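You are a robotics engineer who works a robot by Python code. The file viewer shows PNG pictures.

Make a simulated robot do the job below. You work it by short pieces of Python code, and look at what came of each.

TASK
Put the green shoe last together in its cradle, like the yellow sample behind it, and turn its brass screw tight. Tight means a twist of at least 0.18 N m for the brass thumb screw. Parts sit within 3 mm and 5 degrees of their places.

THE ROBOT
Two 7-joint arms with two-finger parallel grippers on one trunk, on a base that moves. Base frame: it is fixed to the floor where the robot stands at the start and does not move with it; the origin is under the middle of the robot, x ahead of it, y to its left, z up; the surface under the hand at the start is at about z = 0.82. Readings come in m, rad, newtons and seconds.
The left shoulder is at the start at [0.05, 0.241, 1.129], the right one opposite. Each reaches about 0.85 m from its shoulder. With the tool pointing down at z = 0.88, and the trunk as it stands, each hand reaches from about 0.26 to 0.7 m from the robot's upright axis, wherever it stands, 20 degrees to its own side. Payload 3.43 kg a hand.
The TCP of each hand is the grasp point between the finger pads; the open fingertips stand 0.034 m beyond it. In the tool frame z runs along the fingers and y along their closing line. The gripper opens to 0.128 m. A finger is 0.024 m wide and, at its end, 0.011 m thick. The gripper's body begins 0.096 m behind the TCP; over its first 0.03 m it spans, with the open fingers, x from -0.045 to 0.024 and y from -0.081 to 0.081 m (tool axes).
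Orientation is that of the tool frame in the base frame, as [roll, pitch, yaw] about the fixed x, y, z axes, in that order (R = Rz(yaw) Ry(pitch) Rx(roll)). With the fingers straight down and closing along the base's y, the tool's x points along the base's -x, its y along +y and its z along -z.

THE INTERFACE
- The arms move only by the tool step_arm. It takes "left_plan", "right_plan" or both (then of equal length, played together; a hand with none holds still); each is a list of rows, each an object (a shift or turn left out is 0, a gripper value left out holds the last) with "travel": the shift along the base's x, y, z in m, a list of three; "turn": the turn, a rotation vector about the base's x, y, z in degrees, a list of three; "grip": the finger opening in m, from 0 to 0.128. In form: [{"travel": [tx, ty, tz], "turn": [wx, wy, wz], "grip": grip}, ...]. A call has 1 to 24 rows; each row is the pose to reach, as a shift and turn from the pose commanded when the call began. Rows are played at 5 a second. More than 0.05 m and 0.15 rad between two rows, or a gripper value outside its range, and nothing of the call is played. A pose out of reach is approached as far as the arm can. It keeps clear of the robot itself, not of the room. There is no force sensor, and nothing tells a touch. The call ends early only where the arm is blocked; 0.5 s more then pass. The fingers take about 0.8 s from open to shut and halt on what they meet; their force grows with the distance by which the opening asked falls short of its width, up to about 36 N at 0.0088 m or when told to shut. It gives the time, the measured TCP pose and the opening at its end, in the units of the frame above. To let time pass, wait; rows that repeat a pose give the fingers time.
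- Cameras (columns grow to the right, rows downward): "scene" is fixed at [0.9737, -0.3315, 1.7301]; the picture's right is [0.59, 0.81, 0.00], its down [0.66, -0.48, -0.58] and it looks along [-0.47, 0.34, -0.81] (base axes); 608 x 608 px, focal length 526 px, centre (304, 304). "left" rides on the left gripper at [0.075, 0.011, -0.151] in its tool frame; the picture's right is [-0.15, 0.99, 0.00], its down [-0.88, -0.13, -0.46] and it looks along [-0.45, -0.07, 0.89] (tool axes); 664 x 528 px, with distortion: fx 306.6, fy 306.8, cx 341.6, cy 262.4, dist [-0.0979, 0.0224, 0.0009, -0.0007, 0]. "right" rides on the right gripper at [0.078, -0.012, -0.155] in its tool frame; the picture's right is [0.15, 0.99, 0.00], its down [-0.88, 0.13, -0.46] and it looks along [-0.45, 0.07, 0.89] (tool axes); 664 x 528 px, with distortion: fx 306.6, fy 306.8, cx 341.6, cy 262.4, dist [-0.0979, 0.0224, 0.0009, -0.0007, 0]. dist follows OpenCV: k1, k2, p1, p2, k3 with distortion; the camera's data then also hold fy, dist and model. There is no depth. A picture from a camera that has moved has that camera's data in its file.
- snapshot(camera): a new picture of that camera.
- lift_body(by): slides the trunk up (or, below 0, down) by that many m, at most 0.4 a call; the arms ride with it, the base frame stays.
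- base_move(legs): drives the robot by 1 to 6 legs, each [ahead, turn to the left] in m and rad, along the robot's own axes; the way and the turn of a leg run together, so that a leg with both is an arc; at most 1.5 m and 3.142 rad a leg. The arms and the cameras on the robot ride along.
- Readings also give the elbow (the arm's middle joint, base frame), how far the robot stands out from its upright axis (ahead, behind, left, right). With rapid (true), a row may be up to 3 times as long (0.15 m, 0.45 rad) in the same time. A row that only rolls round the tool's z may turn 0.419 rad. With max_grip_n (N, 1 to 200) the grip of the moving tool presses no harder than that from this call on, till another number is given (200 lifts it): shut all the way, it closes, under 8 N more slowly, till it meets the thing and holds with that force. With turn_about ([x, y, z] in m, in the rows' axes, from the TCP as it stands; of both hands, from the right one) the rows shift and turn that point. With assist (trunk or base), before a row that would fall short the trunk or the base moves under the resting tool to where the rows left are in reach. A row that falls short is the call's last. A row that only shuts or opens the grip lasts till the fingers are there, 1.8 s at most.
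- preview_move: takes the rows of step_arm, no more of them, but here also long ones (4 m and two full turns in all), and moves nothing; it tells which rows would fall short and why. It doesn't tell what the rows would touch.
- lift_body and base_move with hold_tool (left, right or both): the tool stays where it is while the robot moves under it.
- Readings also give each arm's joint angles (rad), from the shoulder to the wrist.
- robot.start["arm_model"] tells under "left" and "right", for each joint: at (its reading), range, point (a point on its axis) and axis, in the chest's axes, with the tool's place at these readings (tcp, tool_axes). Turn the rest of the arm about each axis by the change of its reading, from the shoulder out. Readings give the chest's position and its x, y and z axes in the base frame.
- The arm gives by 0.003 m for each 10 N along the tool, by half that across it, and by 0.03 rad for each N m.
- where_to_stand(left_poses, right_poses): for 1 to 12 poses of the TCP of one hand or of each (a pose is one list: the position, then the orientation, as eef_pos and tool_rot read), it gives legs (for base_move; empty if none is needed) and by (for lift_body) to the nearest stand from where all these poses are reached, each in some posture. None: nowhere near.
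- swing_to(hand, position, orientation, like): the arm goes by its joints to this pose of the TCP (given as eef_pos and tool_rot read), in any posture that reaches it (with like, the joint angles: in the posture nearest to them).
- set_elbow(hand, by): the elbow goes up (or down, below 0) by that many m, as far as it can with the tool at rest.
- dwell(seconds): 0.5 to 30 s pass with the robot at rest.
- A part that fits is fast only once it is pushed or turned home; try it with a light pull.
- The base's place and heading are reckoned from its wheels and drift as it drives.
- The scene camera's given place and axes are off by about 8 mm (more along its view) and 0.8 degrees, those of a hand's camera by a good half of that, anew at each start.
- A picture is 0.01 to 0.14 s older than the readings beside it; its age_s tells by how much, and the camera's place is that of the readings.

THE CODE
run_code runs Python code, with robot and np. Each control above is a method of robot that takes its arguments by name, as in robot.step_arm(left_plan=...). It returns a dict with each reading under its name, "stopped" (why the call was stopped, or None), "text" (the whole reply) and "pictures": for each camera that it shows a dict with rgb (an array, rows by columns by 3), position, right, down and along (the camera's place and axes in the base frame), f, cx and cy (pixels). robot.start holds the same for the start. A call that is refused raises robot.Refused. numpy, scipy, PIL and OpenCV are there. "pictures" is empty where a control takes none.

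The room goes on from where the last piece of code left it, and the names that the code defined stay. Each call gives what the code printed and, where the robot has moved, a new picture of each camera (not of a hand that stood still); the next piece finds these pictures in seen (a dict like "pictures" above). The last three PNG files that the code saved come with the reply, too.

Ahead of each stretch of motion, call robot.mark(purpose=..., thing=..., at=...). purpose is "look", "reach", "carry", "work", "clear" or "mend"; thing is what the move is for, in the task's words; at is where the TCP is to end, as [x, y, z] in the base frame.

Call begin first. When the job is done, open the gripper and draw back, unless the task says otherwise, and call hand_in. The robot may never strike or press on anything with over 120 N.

Request:
begin()

```text
The code runs in /workdir/runs/start0.
time: 0.0
left_eef_pos: [0.2942, 0.3291, 1.1257]
left_tool_rot: [3.141, 0.0, -3.139]
left_gripper_width: 0.1279
left_joint angles: [0.096, 2.149, 0.449, 2.059, -0.801, 1.71, -2.487]
left_elbow: [0.0523, 0.4953, 1.3049]
right_eef_pos: [0.441, 0.0086, 1.0966]
right_tool_rot: [3.14, 0.0, -3.142]
right_gripper_width: 0.128
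right_joint angles: [1.939, 0.124, -1.408, 1.321, 1.887, -1.85, 1.272]
right_elbow: [0.3383, -0.2586, 1.2436]
trunk travel left (down, up): [-0.3, 0.101]
robot x, y, heading: [0.0013, -0.0014, 0.0]
stands out: [0.485, 0.28, 0.571, 0.323]
chest position: [-0.0004, -0.0006, 1.1292]
chest axes: [[1.0, 0.0, 0.0], [0.0, 1.0, 0.0], [0.0, 0.0, 1.0]]
at 0 s; pictures: scene, right, left
```

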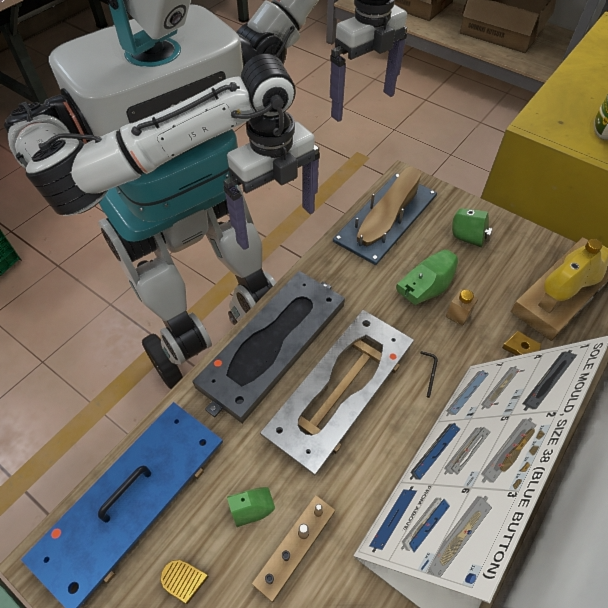

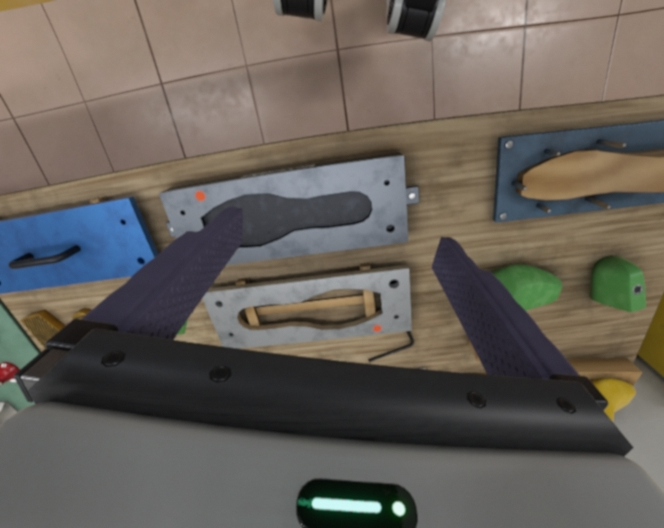

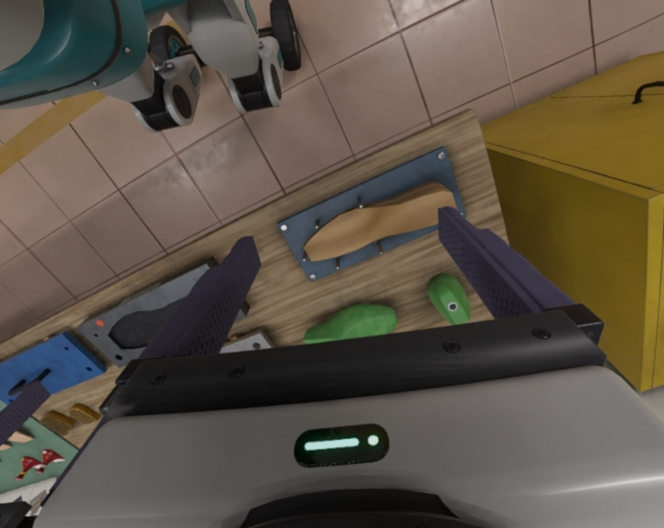

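```python
from PIL import Image
import cv2, json
P=robot.start['pictures']
def crop(pic,box,scale,name):
    im=Image.fromarray(pic['rgb'] if isinstance(pic,dict) else pic).crop(box)
    im=im.resize((int(im.width*scale),int(im.height*scale)),Image.BICUBIC); im.save(name); return name
crop(P['scene'],(320,150,608,380),4,'a.png')
crop(P['left'],(260,120,520,360),4,'b.png')
crop(P['right'],(464,100,664,430),4,'c.png')
for k,v in P.items():
    print(k,{a:b for a,b in v.items() if a!='rgb'})
print([k for k in robot.start.keys()])
print(robot.start['arm_model'])
```

```text
scene {'position': array([ 0.9737, -0.3315,  1.7301]), 'right': array([0.5893, 0.8079, 0.    ]), 'down': array([ 0.6568, -0.479 , -0.5824]), 'along': array([-0.4705,  0.3432, -0.8129]), 'f': 525.6, 'cx': 304.0, 'cy': 304.0, 'age_s': 0.093}
right {'position': array([ 0.3618, -0.0031,  1.2515]), 'right': array([-0.1456,  0.9894, -0.0012]), 'down': array([0.8805, 0.1301, 0.4556]), 'along': array([ 0.4509,  0.0653, -0.8901]), 'f': 306.6, 'cx': 341.6, 'cy': 262.4, 'fy': 306.8, 'dist': array([-0.0979,  0.0224,  0.0009, -0.0007,  0.    ]), 'model': 'radial', 'age_s': 0.025}
left {'position': array([0.2186, 0.3387, 1.2758]), 'right': array([ 1.464e-01,  9.893e-01, -1.000e-04]), 'down': array([ 0.8798, -0.1302,  0.4571]), 'along': array([ 0.4521, -0.067 , -0.8894]), 'f': 306.6, 'cx': 341.6, 'cy': 262.4, 'fy': 306.8, 'dist': array([-0.0979,  0.0224,  0.0009, -0.0007,  0.    ]), 'model': 'radial', 'age_s': 0.033}
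['stopped', 'text', 'time', 'left_eef_pos', 'left_tool_rot', 'left_gripper_width', 'left_joint angles', 'left_elbow', 'right_eef_pos', 'right_tool_rot', 'right_gripper_width', 'right_joint angles', 'right_elbow', 'trunk travel left (down, up)', 'robot x, y, heading', 'stands out', 'chest position', 'chest axes', 'pictures', 'arm_model']
{'left': {'at': [0.09529, 2.1478, 0.4482, 2.06019, -0.80058, 1.71025, -2.4864], 'range': [[-1.15192, 2.96706], [-0.40143, 2.56563], [-2.56563, 2.56563], [0.03491, 2.51327], [-2.86234, 2.86234], [-2.00713, 2.00713], [-3.00197, 3.00197]], 'point': [[0.05, 0.1768, 0.0], [0.05, 0.2412, 0.0], [0.0452, 0.3191, 0.0505], [0.0512, 0.4962, 0.1773], [0.1338, 0.451, 0.2045], [0.2941, 0.328, 0.233], [0.2941, 0.328, 0.178]], 'axis': [[0.0, -1.0, 0.0], [0.9955, 0.0, 0.0952], [0.0519, -0.8381, -0.5431], [0.5032, 0.4917, -0.7106], [-0.7858, 0.6025, -0.1396], [0.6085, 0.7936, 0.0], [-0.0005, 0.0004, 1.0]], 'slides': [False, False, False, False, False, False, False], 'tcp': [0.2942, 0.328, -0.003], 'tool_axes': [[-1.0, -0.001, -0.0005], [-0.001, 1.0, -0.0004], [0.0005, -0.0004, -1.0]]}, 'right': {'at': [1.93941, 0.12339, -1.409, 1.32139, 1.8867, -1.85075, 1.27304], 'range': [[-1.15192, 2.96706], [-0.40143, 2.56563], [-2.56563, 2.56563], [0.03491, 2.51327], [-2.86234, 2.86234], [-2.00713, 2.00713], [-3.00197, 3.00197]], 'point': [[0.05, -0.1767, 0.0], [0.05, -0.2411, 0.0], [0.1361, -0.2526, 0.0332], [0.3381, -0.2597, 0.1147], [0.3828, -0.1788, 0.1472], [0.4404, 0.0087, 0.2036], [0.4404, 0.0087, 0.1486]], 'axis': [[0.0, -1.0, 0.0], [0.3602, 0.0, -0.9329], [0.9258, -0.1232, 0.3575], [-0.3741, -0.1599, 0.9135], [0.2821, 0.9187, 0.2764], [0.9559, -0.2936, 0.0], [0.0, 0.0001, -1.0]], 'slides': [False, False, False, False, False, False, False], 'tcp': [0.4404, 0.0087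, -0.0324], 'tool_axes': [[-1.0, 0.0002, 0.0], [0.0002, 1.0, 0.0001], [0.0, 0.0001, -1.0]]}}
at 0 s; pictures: a.png, b.png, c.png
```

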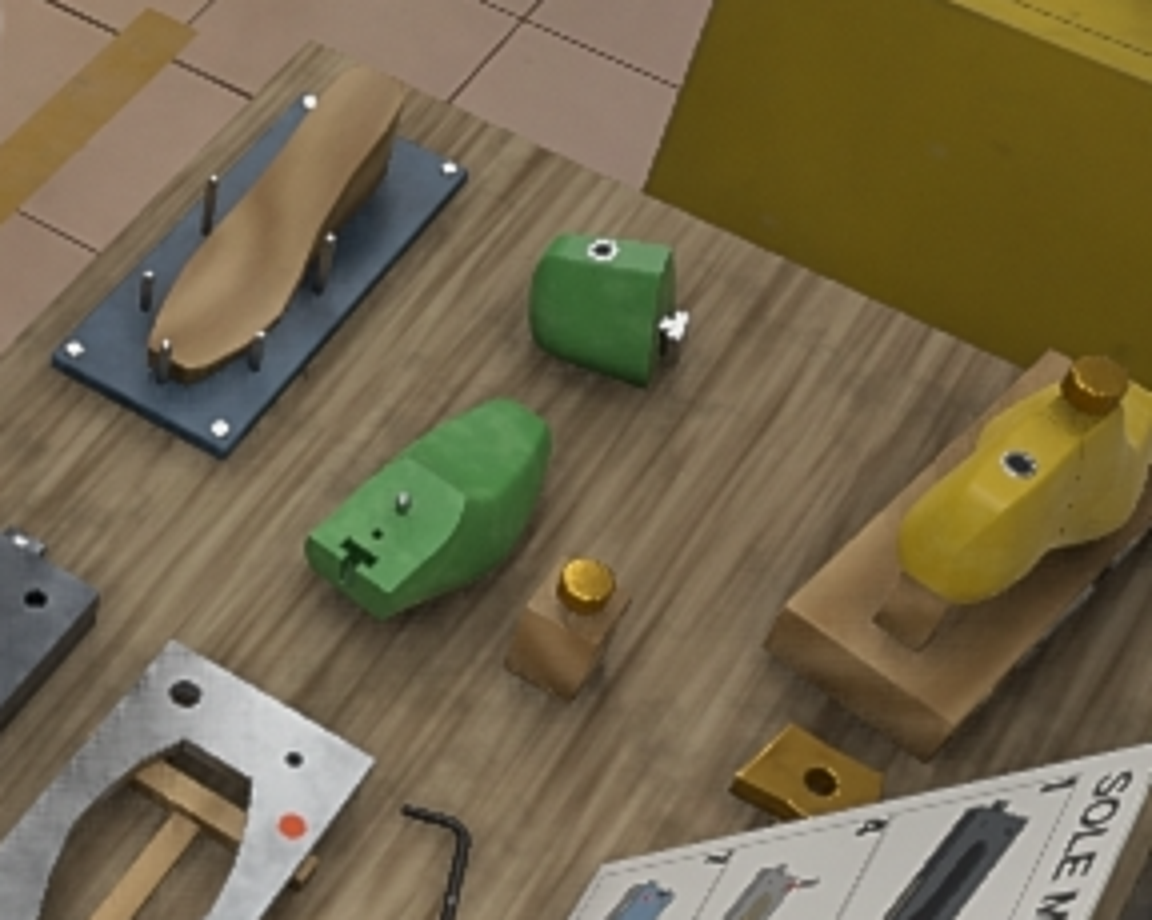

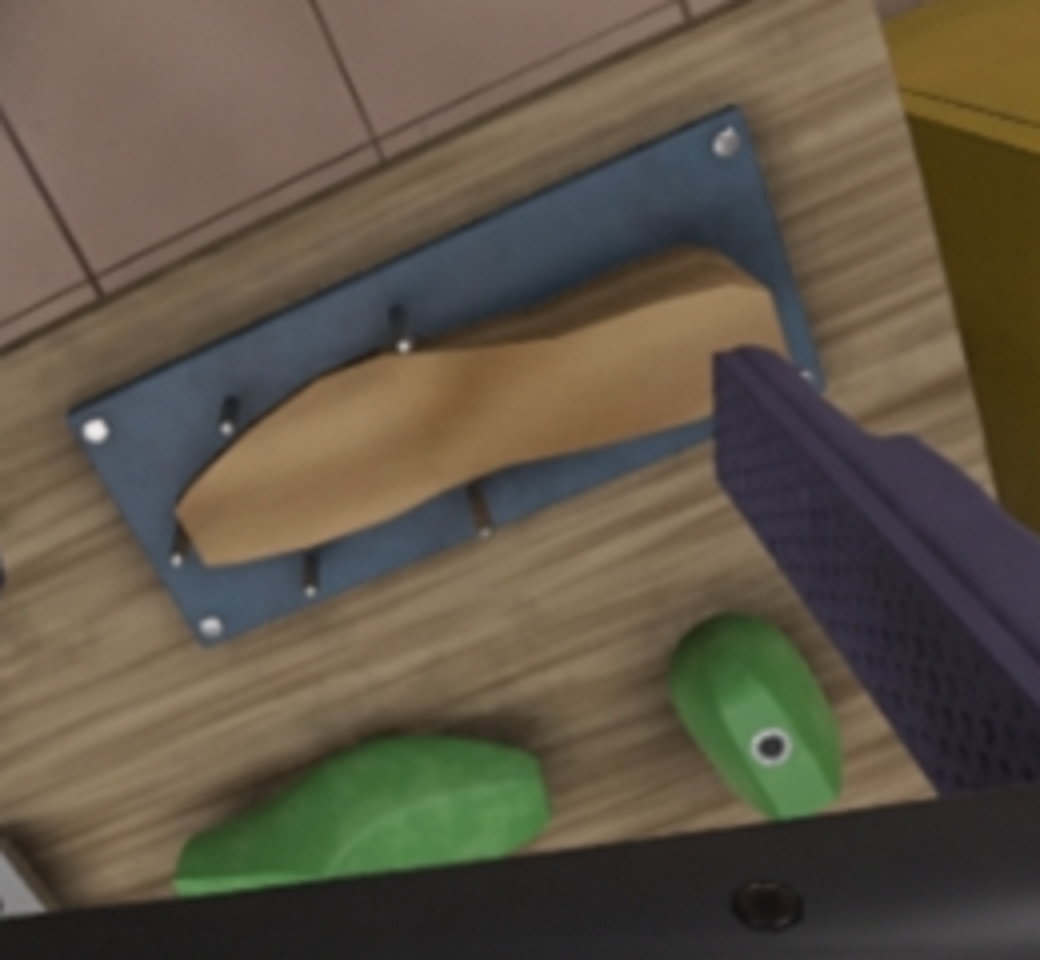

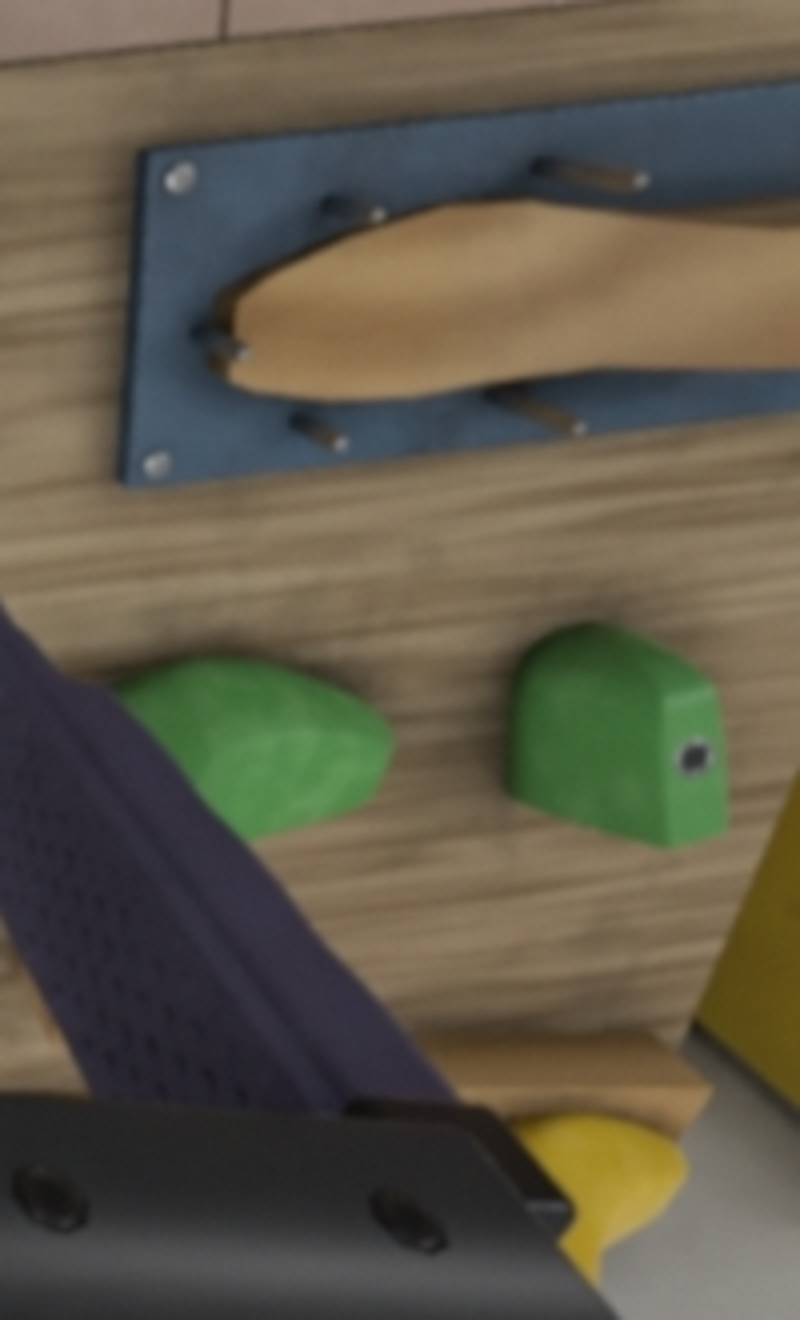

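```python
crop(P['scene'],(200,460,310,560),9,'a.png')
crop(P['scene'],(500,215,608,345),8,'b.png')
crop(P['scene'],(385,195,505,335),8,'c.png')
```

```text
at 0 s; pictures: a.png, b.png, c.png
```

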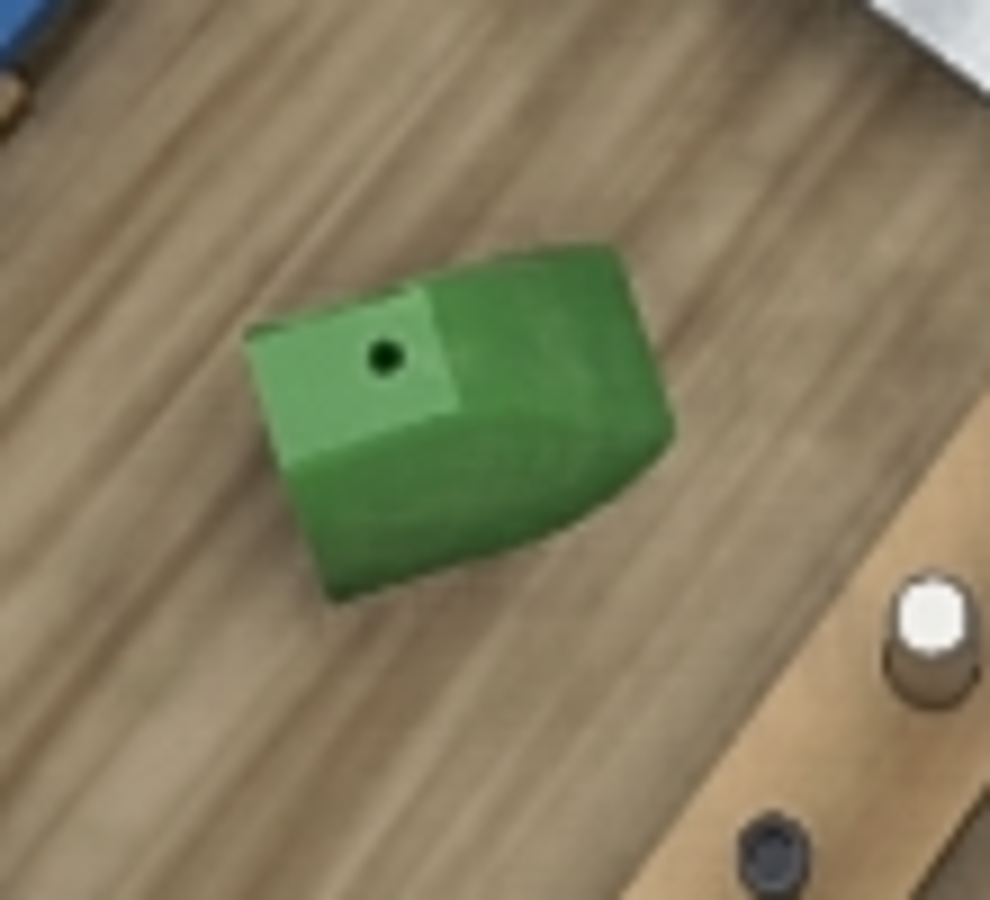

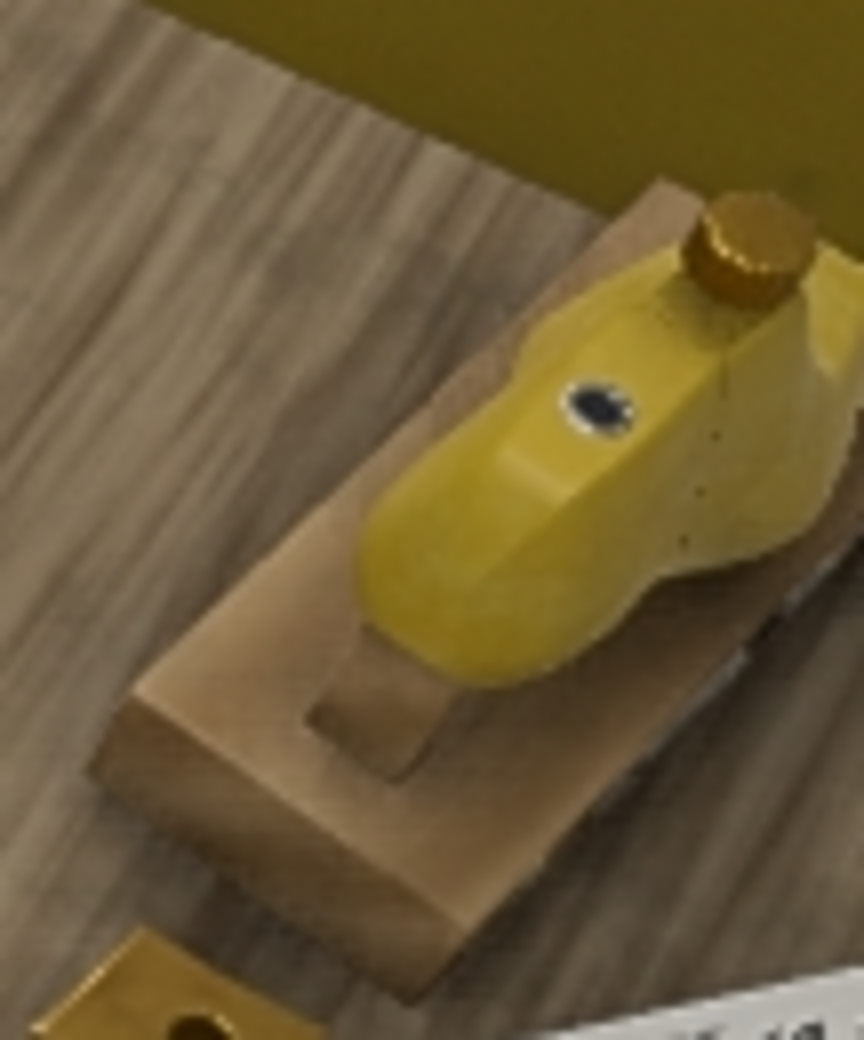

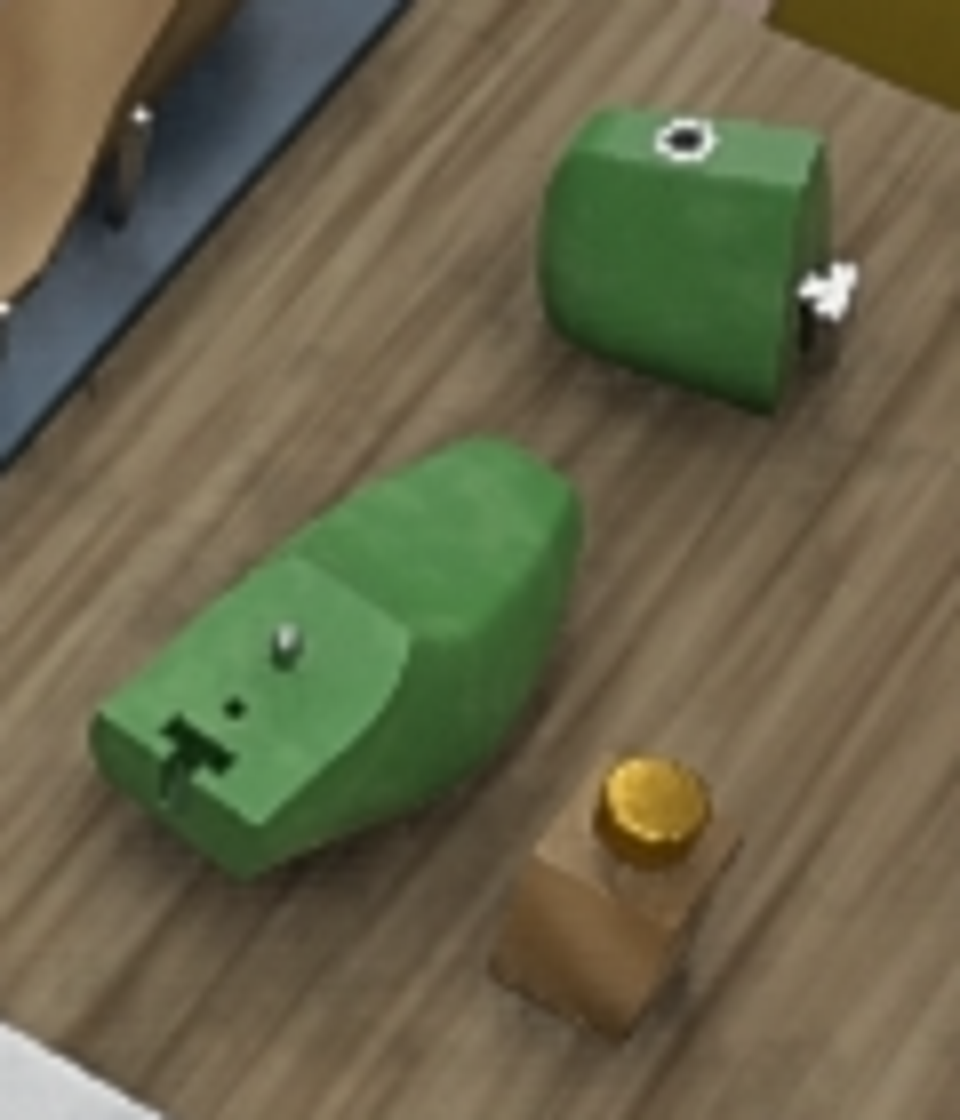

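```python
from scipy.spatial.transform import Rotation as Rot
from scipy.optimize import least_squares
np.set_printoptions(precision=4,suppress=True,linewidth=160)
def Kd(p):
    K=np.array([[p['f'],0,p['cx']],[0,p.get('fy',p['f']),p['cy']],[0,0,1.]]); d=np.array(p.get('dist',np.zeros(5)),float); return K,d
def Rc(p): return np.array([p['right'],p['down'],p['along']]).T
def ray(p,uv):
    K,d=Kd(p); n=cv2.undistortPointsIter(np.array([[uv]],float),K,d,None,None,(3,50,1e-9))[0,0]
    v=Rc(p)@np.array([n[0],n[1],1.]); return np.array(p['position'],float),v/np.linalg.norm(v)
def onz(p,uv,z):
    o,v=ray(p,uv); return o+v*(z-o[2])/v[2]
def proj(p,X):
    K,d=Kd(p); X=np.atleast_2d(np.array(X,float)); c=(X-np.array(p['position']))@Rc(p)
    x=c[:,0]/c[:,2]; y=c[:,1]/c[:,2]; r2=x*x+y*y; f=1+d[0]*r2+d[1]*r2*r2+d[4]*r2**3
    xd=x*f+2*d[2]*x*y+d[3]*(r2+2*x*x); yd=y*f+d[2]*(r2+2*y*y)+2*d[3]*x*y
    return np.c_[K[0,0]*xd+K[0,2],K[1,1]*yd+K[1,2]]
def tri(obs):
    A=np.zeros((3,3));b=np.zeros(3)
    for p,uv in obs:
        o,v=ray(p,uv); M=np.eye(3)-np.outer(v,v); A+=M; b+=M@o
    X=np.linalg.solve(A,b); return X,[ (proj(p,X)[0]-uv).round(1) for p,uv in obs]
S,L,Rr=P['scene'],P['left'],P['right']
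a=lambda x,y:(320+x/4-.5,150+y/4-.5)
b=lambda x,y:(260+x/4-.5,120+y/4-.5)
c=lambda x,y:(464+x/4-.5,100+y/4-.5)
pts={'bolt_near_toe':[(S,a(74,348)),(L,b(95,430)),(Rr,c(180,177))],
'bolt_far_toe':[(S,a(220,428)),(L,b(211,627)),(Rr,c(157,465))],
'bolt_near_heel':[(S,a(310,102)),(L,b(726,142))],
'bolt_far_heel':[(S,a(449,168)),(L,b(806,375))],
'pin_toe':[(S,a(166,343)),(L,b(177,560)),(Rr,c(243,353))],
'pin_n1':[(S,a(148,275)),(L,b(226,428)),(Rr,c(378,213))],
'pin_n2':[(S,a(213,178)),(L,b(404,346)),(Rr,c(641,180))],
'pin_f1':[(S,a(259,336)),(L,b(310,591)),(Rr,c(340,443))],
'pin_f2':[(S,a(331,238)),(L,b(485,531)),(Rr,c(578,428))],
'thimble':[(S,a(603,250)),(L,b(771,747)),(Rr,c(694,758))]}
for k,o in pts.items(): print(k,*tri(o))
for n,uv,z in [('fore pin',a(403,500),.865),('fore hole',a(377,534),.86),('slot',a(355,553),.86),('fore toe',a(530,410),.845),('screw',a(587,580),.88),('block hole',(242.5,499.5),.86),('block corner',(237,527),.82),('yel screw',a(1097,378),.96),('yel thimble',a(1019,463),.95),('cradle heel',a(380,78),.87)]:
    print(n,onz(S,uv,z))
```

```text
bolt_near_toe [0.3625 0.22   0.8437] [array([3.5, 1.9]), array([-5.8, -1.6]), array([ 4.2, -2.1])]
bolt_far_toe [0.4557 0.2479 0.8434] [array([3. , 1.7]), array([-4.6,  0.2]), array([ 4.2, -3. ])]
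bolt_near_heel [0.2896 0.4569 0.8598] [array([ 1.5, -0.5]), array([-2.6, -1.4])]
bolt_far_heel [0.378  0.4888 0.8534] [array([ 0.8, -0.3]), array([-1.2, -0.6])]
pin_toe [0.4087 0.2459 0.8719] [array([3.4, 1.9]), array([-5.5, -0.7]), array([ 4.8, -2.8])]
pin_n1 [0.3603 0.2734 0.8697] [array([3.4, 1.5]), array([-5.6, -1.5]), array([ 4.2, -2.4])]
pin_n2 [0.3349 0.3396 0.8886] [array([3. , 1.4]), array([-5.1, -1.2]), array([ 5.3, -2.8])]
pin_f1 [0.4316 0.2933 0.8689] [array([3. , 1.4]), array([-4.5, -0. ]), array([ 4.2, -3.1])]
pin_f2 [0.4089 0.3614 0.8866] [array([2.1, 1.5]), array([-3.4,  0.6]), array([ 5. , -3.2])]
thimble [0.5125 0.4632 0.8999] [array([0.8, 1.7]), array([-1.3,  2.7]), array([ 4.5, -3.6])]
fore pin [0.5557 0.277  0.865 ]
fore hole [0.5619 0.2537 0.86  ]
slot [0.5644 0.2358 0.86  ]
fore toe [0.5406 0.3928 0.845 ]
screw [0.6554 0.3055 0.88  ]
block hole [ 0.7243 -0.2719  0.86  ]
block corner [ 0.7445 -0.2997  0.82  ]
yel screw [0.7461 0.5385 0.96  ]
yel thimble [0.7549 0.4729 0.95  ]
cradle heel [0.3055 0.4933 0.87  ]
at 0 s; pictures: none, as the robot has not moved
```

```python
crop(S,(170,250,450,490),4,'a.png')
crop(Rr,(140,130,440,380),4,'b.png')
crop(L,(0,220,300,500),4,'c.png')
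for uv in [(397,160),(300,263),(200,369),(100,474),(5,575),(480,197),(560,235)]:
    print(uv,onz(S,uv,.82))
for uv in [(474,108),(280,200),(20,335)]: print('L',uv,onz(L,uv,.82))
for uv in [(660,94),(330,132),(5,196)]: print('R',uv,onz(Rr,uv,.82))
for uv in [(165,362),(250,290)]: print('wheel',onz(S,uv,.1))
```

```text
(397, 160) [0.2129 0.5285 0.82  ]
(300, 263) [0.3497 0.1125 0.82  ]
(200, 369) [ 0.4534 -0.2039  0.82  ]
(100, 474) [ 0.5312 -0.4454  0.82  ]
(5, 575) [ 0.5918 -0.6286  0.82  ]
(480, 197) [0.4404 0.6008 0.82  ]
(560, 235) [0.6404 0.6566 0.82  ]
L (474, 108) [0.2408 0.5196 0.82  ]
L (280, 200) [0.3308 0.2271 0.82  ]
L (20, 335) [ 0.5208 -0.3951  0.82  ]
R (660, 94) [0.2661 0.4148 0.82  ]
R (330, 132) [ 0.3916 -0.0146  0.82  ]
R (5, 196) [ 0.5413 -0.5073  0.82  ]
wheel [-0.0556 -0.189   0.1   ]
wheel [-0.1477  0.2265  0.1   ]
at 0 s; pictures: a.png, b.png, c.png
```

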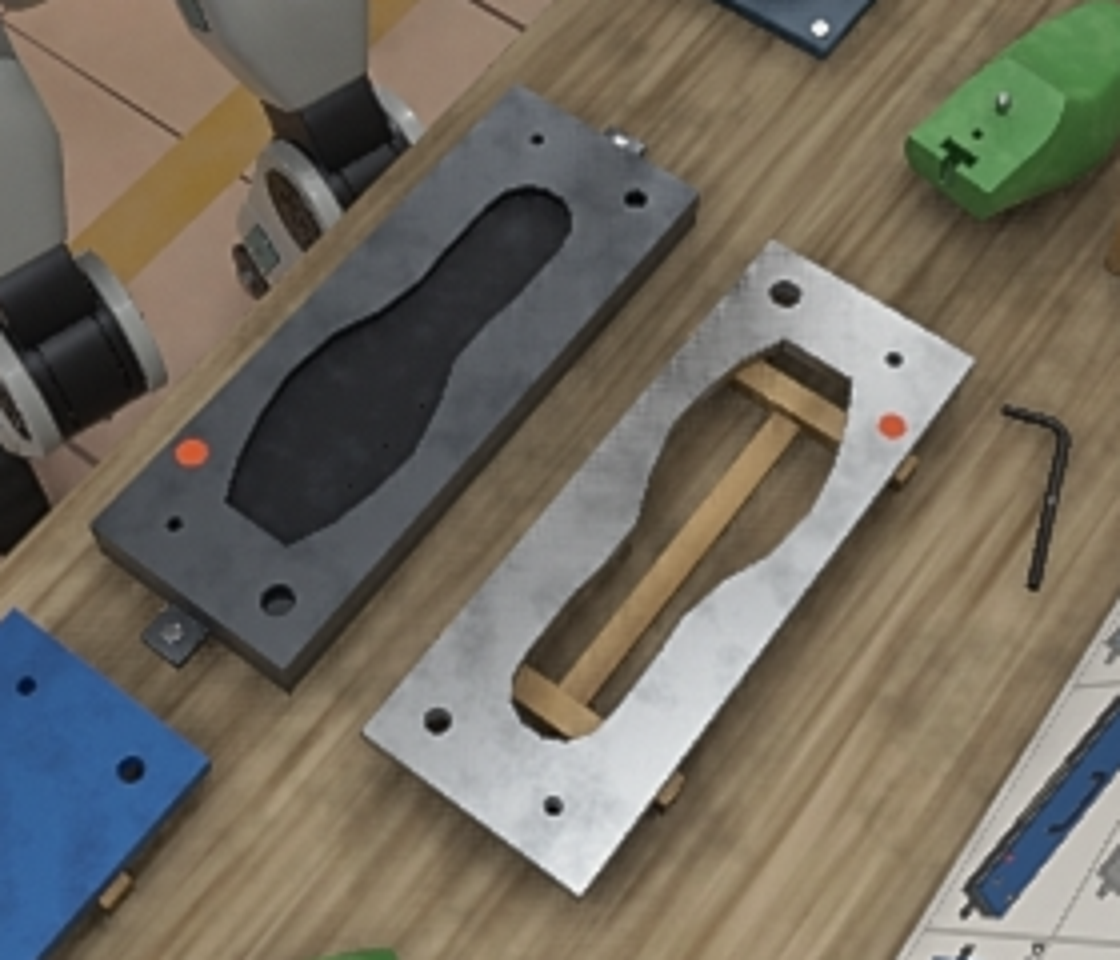

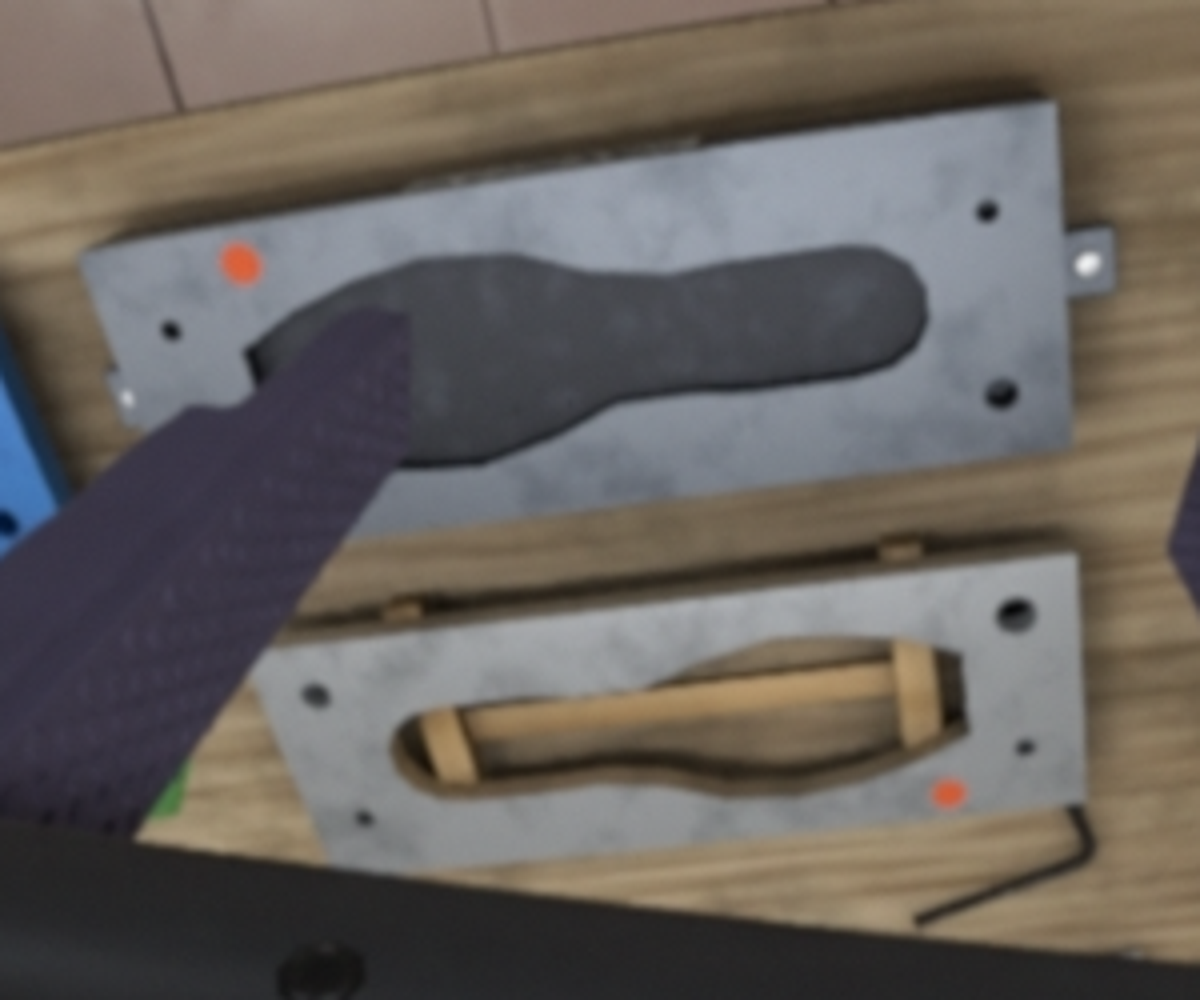

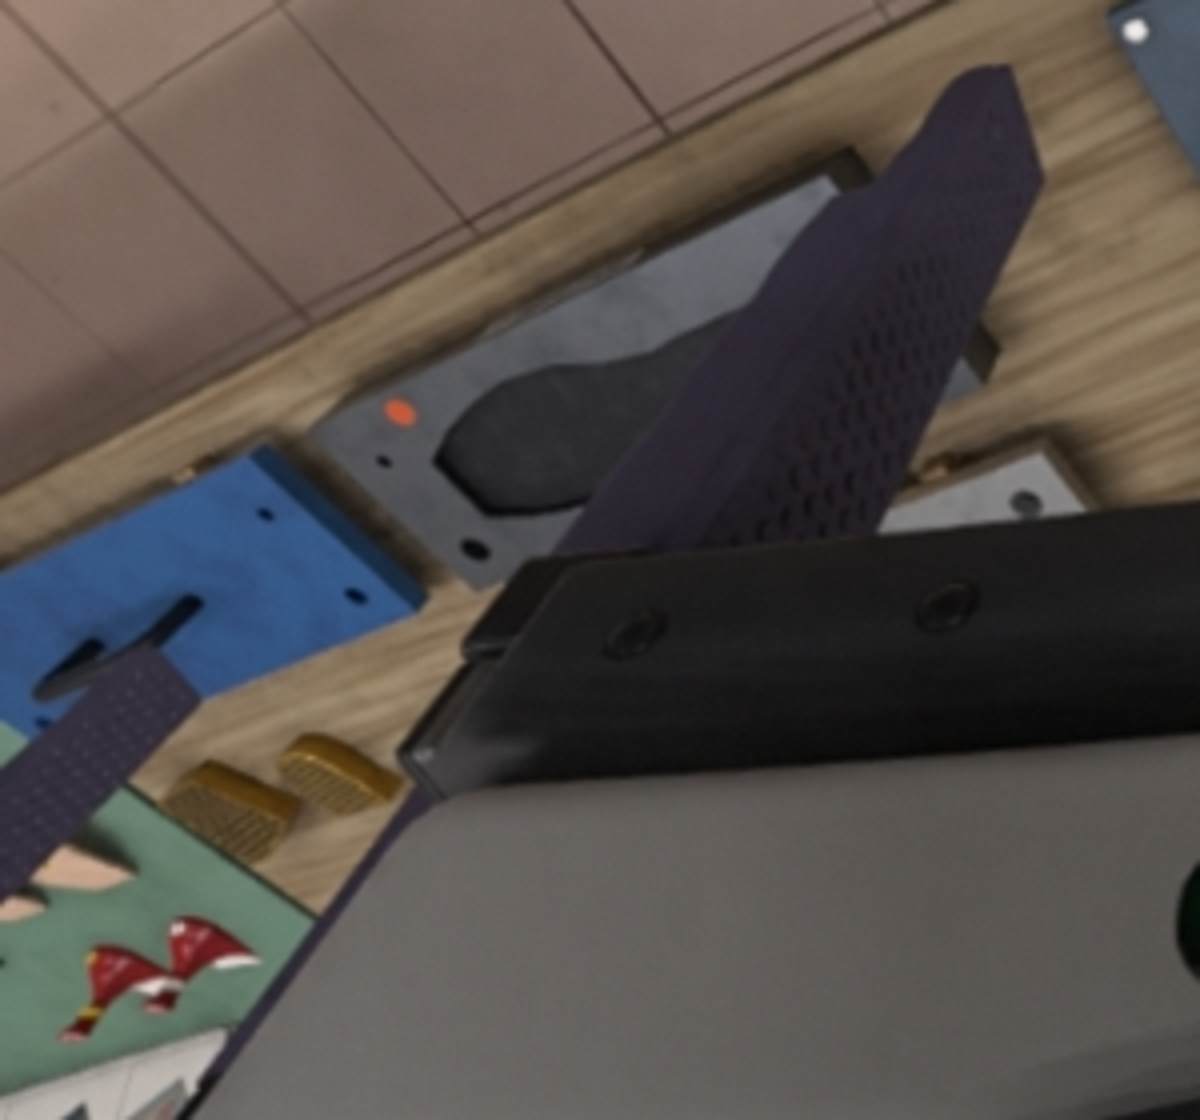

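```python
a2=lambda x,y:(170+x/4-.5,250+y/4-.5)
r2=lambda x,y:(140+x/4-.5,130+y/4-.5)
l2=lambda x,y:(0+x/4-.5,220+y/4-.5)
V={'S0':dict(pic=S,cam='scene'),'L0':dict(pic=L,cam='left'),'R0':dict(pic=Rr,cam='right')}
nm={id(S):'S0',id(L):'L0',id(Rr):'R0'}
OBS={k:{nm[id(p)]:uv for p,uv in o} for k,o in pts.items()}
OBS.update({
'red1':{'S0':a2(191.5,452.5),'R0':r2(241,264),'L0':l2(400,412)},
'g_s1':{'S0':a2(174,523),'R0':r2(171,330),'L0':l2(384,461)},
'g_b1':{'S0':a2(278,599),'L0':l2(475,549)},
'g_s2':{'S0':a2(537,139),'R0':r2(987,211)},
'g_b2':{'S0':a2(635,198),'R0':r2(1001,394)},
'm_b2':{'S0':a2(786,293),'R0':r2(1016,614),'L0':l2(1025,503)},
'm_s2':{'S0':a2(894,359),'R0':r2(1025,747)},
'red2':{'S0':a2(891.5,426.5),'R0':r2(948.5,794)},
'm_b1':{'S0':a2(437,720),'R0':r2(316,695)},
'm_s1':{'S0':a2(553,805),'R0':r2(364,819)},
'bl_s':{'S0':a2(26,685),'L0':l2(265,514)},
'bl_b':{'S0':a2(131,769),'L0':l2(356,596)},
'keyend':{'S0':a2(1034,586),'R0':r2(918,921)},
})
def corrected(p,d):
    q=dict(p); R0=Rc(p); u,s_,vt=np.linalg.svd(R0); R0=u@vt
    R1=R0@Rot.from_rotvec(d[3:]).as_matrix(); q['position']=np.array(p['position'])+R0@d[:3]
    q['right'],q['down'],q['along']=R1.T; return q
def BA0():
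    names=list(OBS); X0=np.array([tri([(V[v]['pic'],uv) for v,uv in OBS[n].items()])[0] for n in names])
    cams=['scene','left','right']; sg={'scene':[.006,.006,.01]+[np.radians(.6)]*3,'left':[.003]*3+[np.radians(.35)]*3}; sg['right']=sg['left']
    def res(x):
        D={c:x[6*i:6*i+6] for i,c in enumerate(cams)}; X=x[18:].reshape(-1,3)
        pc={v:corrected(V[v]['pic'],D[V[v]['cam']]) for v in V}
        r=[D[c]/sg[c] for c in cams]
        for n,Xi in zip(names,X):
            for v,uv in OBS[n].items(): r.append((proj(pc[v],Xi)[0]-uv)/.35)
        return np.concatenate(r)
    s=least_squares(res,np.r_[np.zeros(18),X0.ravel()],x_scale=.001)
    print('rms',np.sqrt(np.mean(s.fun[18:]**2))*.35)
    for i,c in enumerate(cams): print(c,s.x[6*i:6*i+3]*1000,np.degrees(s.x[6*i+3:6*i+6]))
    return {c:s.x[6*i:6*i+6] for i,c in enumerate(cams)},dict(zip(names,s.x[18:].reshape(-1,3)))
D,X=BA0()
for k,v in X.items(): print(k,v)
Sc=corrected(S,D['scene'])
for n,uv,z in [('fore pin',a(403,500),.87),('fore hole',a(377,534),.87),('slot',a(355,553),.87),('fore toe',a(530,410),.85),('screw',a(587,580),.9),('block hole',(242.3,499.2),.87),('block corner',(237,526.5),.83)]:
    print(n,onz(Sc,uv,z))
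```

```text
rms 0.10476213375316563
scene [3.1117 3.0026 2.4772] [-0.6428  0.2835  0.4934]
left [-3.6403  0.4913 -8.7536] [-0.2257 -0.3136  0.2756]
right [ 2.245  -0.1839  8.2072] [-0.0172 -0.3017 -0.189 ]
bolt_near_toe [0.3698 0.2173 0.8322]
bolt_far_toe [0.4648 0.2451 0.8323]
bolt_near_heel [0.2966 0.4659 0.8317]
bolt_far_heel [0.39   0.4963 0.8294]
pin_toe [0.4173 0.2433 0.8605]
pin_n1 [0.3678 0.2721 0.8569]
pin_n2 [0.3422 0.3411 0.8727]
pin_f1 [0.4408 0.2919 0.8566]
pin_f2 [0.4182 0.3624 0.8716]
thimble [0.5246 0.4667 0.8849]
red1 [ 0.4944 -0.1757  0.8494]
g_s1 [ 0.5212 -0.2015  0.8494]
g_b1 [ 0.582  -0.1834  0.8492]
g_s2 [0.4426 0.0663 0.8486]
g_b2 [0.5033 0.0839 0.849 ]
m_b2 [0.5913 0.1101 0.8439]
m_s2 [0.6522 0.1279 0.8436]
red2 [0.6798 0.1015 0.8442]
m_b1 [ 0.6702 -0.1579  0.8447]
m_s1 [ 0.7312 -0.14    0.8454]
bl_s [ 0.5487 -0.2946  0.846 ]
bl_b [ 0.6096 -0.2768  0.8457]
keyend [0.7751 0.109  0.8204]
fore pin [0.5794 0.2649 0.87  ]
fore hole [0.5875 0.2388 0.87  ]
slot [0.5897 0.2215 0.87  ]
fore toe [0.5662 0.3781 0.85  ]
screw [0.6826 0.2812 0.9   ]
block hole [ 0.7388 -0.2751  0.87  ]
block corner [ 0.7584 -0.3024  0.83  ]
at 0 s; pictures: none, as the robot has not moved
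```

```python
AM=robot.start['arm_model']
def fk(hand,q,full=False):
    m=AM[hand]; R=np.eye(3); t=np.zeros(3); P_=[];A_=[]
    for i in range(7):
        ax=np.array(m['axis'][i]); ax=ax/np.linalg.norm(ax); p=np.array(m['point'][i])
        P_.append(R@p+t);A_.append(R@ax)
        Ri=Rot.from_rotvec(ax*(q[i]-m['at'][i])).as_matrix()
        t=R@(p-Ri@p)+t; R=R@Ri
    T=np.array(m['tool_axes']).T
    if full: return R@np.array(m['tcp'])+t,R@T,np.array(P_),np.array(A_)
    return R@np.array(m['tcp'])+t,R@T
def Rdown(psi):
    # tool pointing down; psi = heading (deg) of the tool's +x (camera side)
    c,s=np.cos(np.radians(psi)),np.sin(np.radians(psi))
    x=np.array([c,s,0]);z=np.array([0,0,-1.]);return np.c_[x,np.cross(z,x),z]
def ik(hand,pos,Rt,q0,chest,head=0,it=200):
    Rb=Rot.from_euler('z',head).as_matrix(); p=Rb.T@(np.array(pos)-chest); Rt=Rb.T@Rt
    q=np.array(q0,float); lo,hi=np.array(AM[hand]['range']).T
    for k in range(it):
        t,R,P_,A_=fk(hand,q,True)
        e=np.r_[p-t,Rot.from_matrix(Rt@R.T).as_rotvec()*.3]
        if np.linalg.norm(e)<2e-4: break
        J=np.r_[np.cross(A_,t-P_).T,A_.T*.3]
        dq=J.T@np.linalg.solve(J@J.T+1e-4*np.eye(6),e); dq*=min(1,.2/np.abs(dq).max())
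        q=np.clip(q+dq,lo+.02,hi-.02)
    return q,np.linalg.norm(e)
def track(hand,wps,q0,chest,head):
    q=q0; prev=wps[0]
    for w in wps[1:]:
        for f in np.linspace(0,1,12)[1:]:
            pp=np.array(prev[:4])*(1-f)+np.array(w[:4])*f
            q,e=ik(hand,pp[:3],Rdown(pp[3]),q,chest,head)
        print(hand,w,q.round(2),round(e,4)); prev=w
    return q
for (bx,by,hd) in [(0.1,0.015,0.3),(0.12,0.02,0.3)]:
    print('stand',bx,hd)
    ch=np.array([bx,by,1.129]); Rb=Rot.from_euler('z',hd).as_matrix()
    p0=Rb@np.array([.294,.328,0])+ch
    for psi0 in (99,279):
        track('left',[(*p0,180+np.degrees(hd)),(.575,.31,.86,psi0),(.39,.31,.87,286.5 if psi0==99 else 106.5)],AM['left']['at'],ch,hd)
    p0=Rb@np.array([.441,.009,-.03])+ch
    for psi0 in (70,250):
        track('right',[(*p0,180+np.degrees(hd)),(.74,-.275,.86,psi0),(.375,.36,.91,286.5 if psi0==70 else 106.5)],AM['right']['at'],ch,hd)
```

```text
stand 0.1 0.3
left (0.575, 0.31, 0.86, 99) [-1.13  2.55  1.28  1.44 -1.27  1.29 -2.98] 0.3737
left (0.39, 0.31, 0.87, 286.5) [-0.92  2.47  0.72  2.18 -1.34  0.98 -0.37] 0.0001
left (0.575, 0.31, 0.86, 279) [-1.13  2.55  0.96  1.41 -1.16  1.15 -0.87] 0.1306
left (0.39, 0.31, 0.87, 106.5) [-1.13  2.3   1.03  2.18 -1.48  1.22 -2.98] 0.149
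right (0.74, -0.275, 0.86, 70) [ 1.59  1.02 -1.71  1.19  1.63 -1.46  2.39] 0.0001
right (0.375, 0.36, 0.91, 286.5) [ 1.63 -0.38 -1.57  0.86  1.62 -1.58 -0.12] 0.1256
right (0.74, -0.275, 0.86, 250) [ 1.48  1.03 -1.54  1.19  1.54 -1.51 -0.76] 0.0001
right (0.375, 0.36, 0.91, 106.5) [ 1.64 -0.38 -1.59  0.86  1.64 -1.57  2.98] 0.1205
stand 0.12 0.3
left (0.575, 0.31, 0.86, 99) [-1.13  2.55  1.23  1.52 -1.29  1.26 -2.98] 0.3412
left (0.39, 0.31, 0.87, 286.5) [-0.88  2.46  0.68  2.25 -1.36  0.96 -0.32] 0.0001
left (0.575, 0.31, 0.86, 279) [-1.13  2.55  0.96  1.5  -1.19  1.14 -0.81] 0.1083
left (0.39, 0.31, 0.87, 106.5) [-1.13  2.28  1.02  2.26 -1.5   1.22 -2.98] 0.1318
right (0.74, -0.275, 0.86, 70) [ 1.6   1.1  -1.72  1.31  1.62 -1.45  2.43] 0.0
right (0.375, 0.36, 0.91, 286.5) [ 1.63 -0.38 -1.57  0.94  1.63 -1.57 -0.05] 0.1195
right (0.74, -0.275, 0.86, 250) [ 1.48  1.1  -1.54  1.31  1.54 -1.51 -0.71] 0.0001
right (0.375, 0.36, 0.91, 106.5) [ 1.71 -0.38 -1.67  0.94  1.76 -1.5   2.98] 0.1083
at 0 s; pictures: none, as the robot has not moved
```

```python
Lc=corrected(L,D['left']);Rcc=corrected(Rr,D['right'])
for uv in [(300,18),(420,38)]: print('R wheel',onz(Rcc,uv,.08),onz(Rcc,uv,.3))
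for uv in [(160,130),(260,110),(295,68),(140,75),(0,105)]: print('L',uv,onz(Lc,uv,.08),onz(Lc,uv,.4),onz(Lc,uv,.8))
crop(S,(40,20,320,400),3,'a.png'); crop(L,(0,0,330,200),3,'b.png')
def pose(p,psi): return list(p)+list(Rot.from_matrix(Rdown(psi)).as_euler('xyz'))
print(robot.where_to_stand(left_poses=[pose((.575,.31,.85),279),pose((.39,.31,.87),106),pose((.525,.467,.86),190),pose((.35,.43,.9),106)],
  right_poses=[pose((.74,-.275,.86),250),pose((.375,.36,.91),106),pose((.682,.281,.91),200),pose((.375,.36,1.0),200)])['text'])
```

```text
R wheel [ 0.1145 -0.1789  0.08  ] [ 0.1618 -0.1451  0.3   ]
R wheel [0.1114 0.2103 0.08  ] [0.1594 0.1705 0.3   ]
L (160, 130) [ 0.1708 -0.354   0.08  ] [ 0.1824 -0.1707  0.4   ] [0.197  0.0585 0.8   ]
L (260, 110) [0.1745 0.0408 0.08  ] [0.1852 0.1192 0.4   ] [0.1985 0.2171 0.8   ]
L (295, 68) [0.0633 0.194  0.08  ] [0.1035 0.2316 0.4   ] [0.1537 0.2787 0.8   ]
L (140, 75) [-0.0203 -0.3565  0.08  ] [ 0.0421 -0.1725  0.4   ] [0.1202 0.0575 0.8   ]
L (0, 105) [-0.0364 -0.946   0.08  ] [ 0.0303 -0.6053  0.4   ] [ 0.1137 -0.1794  0.8   ]
legs: [[0.0, 0.785], [0.2121, 0.0], [0.0, -0.262]]
by: 0.1
at 0 s; pictures: scene, a.png, b.png
```

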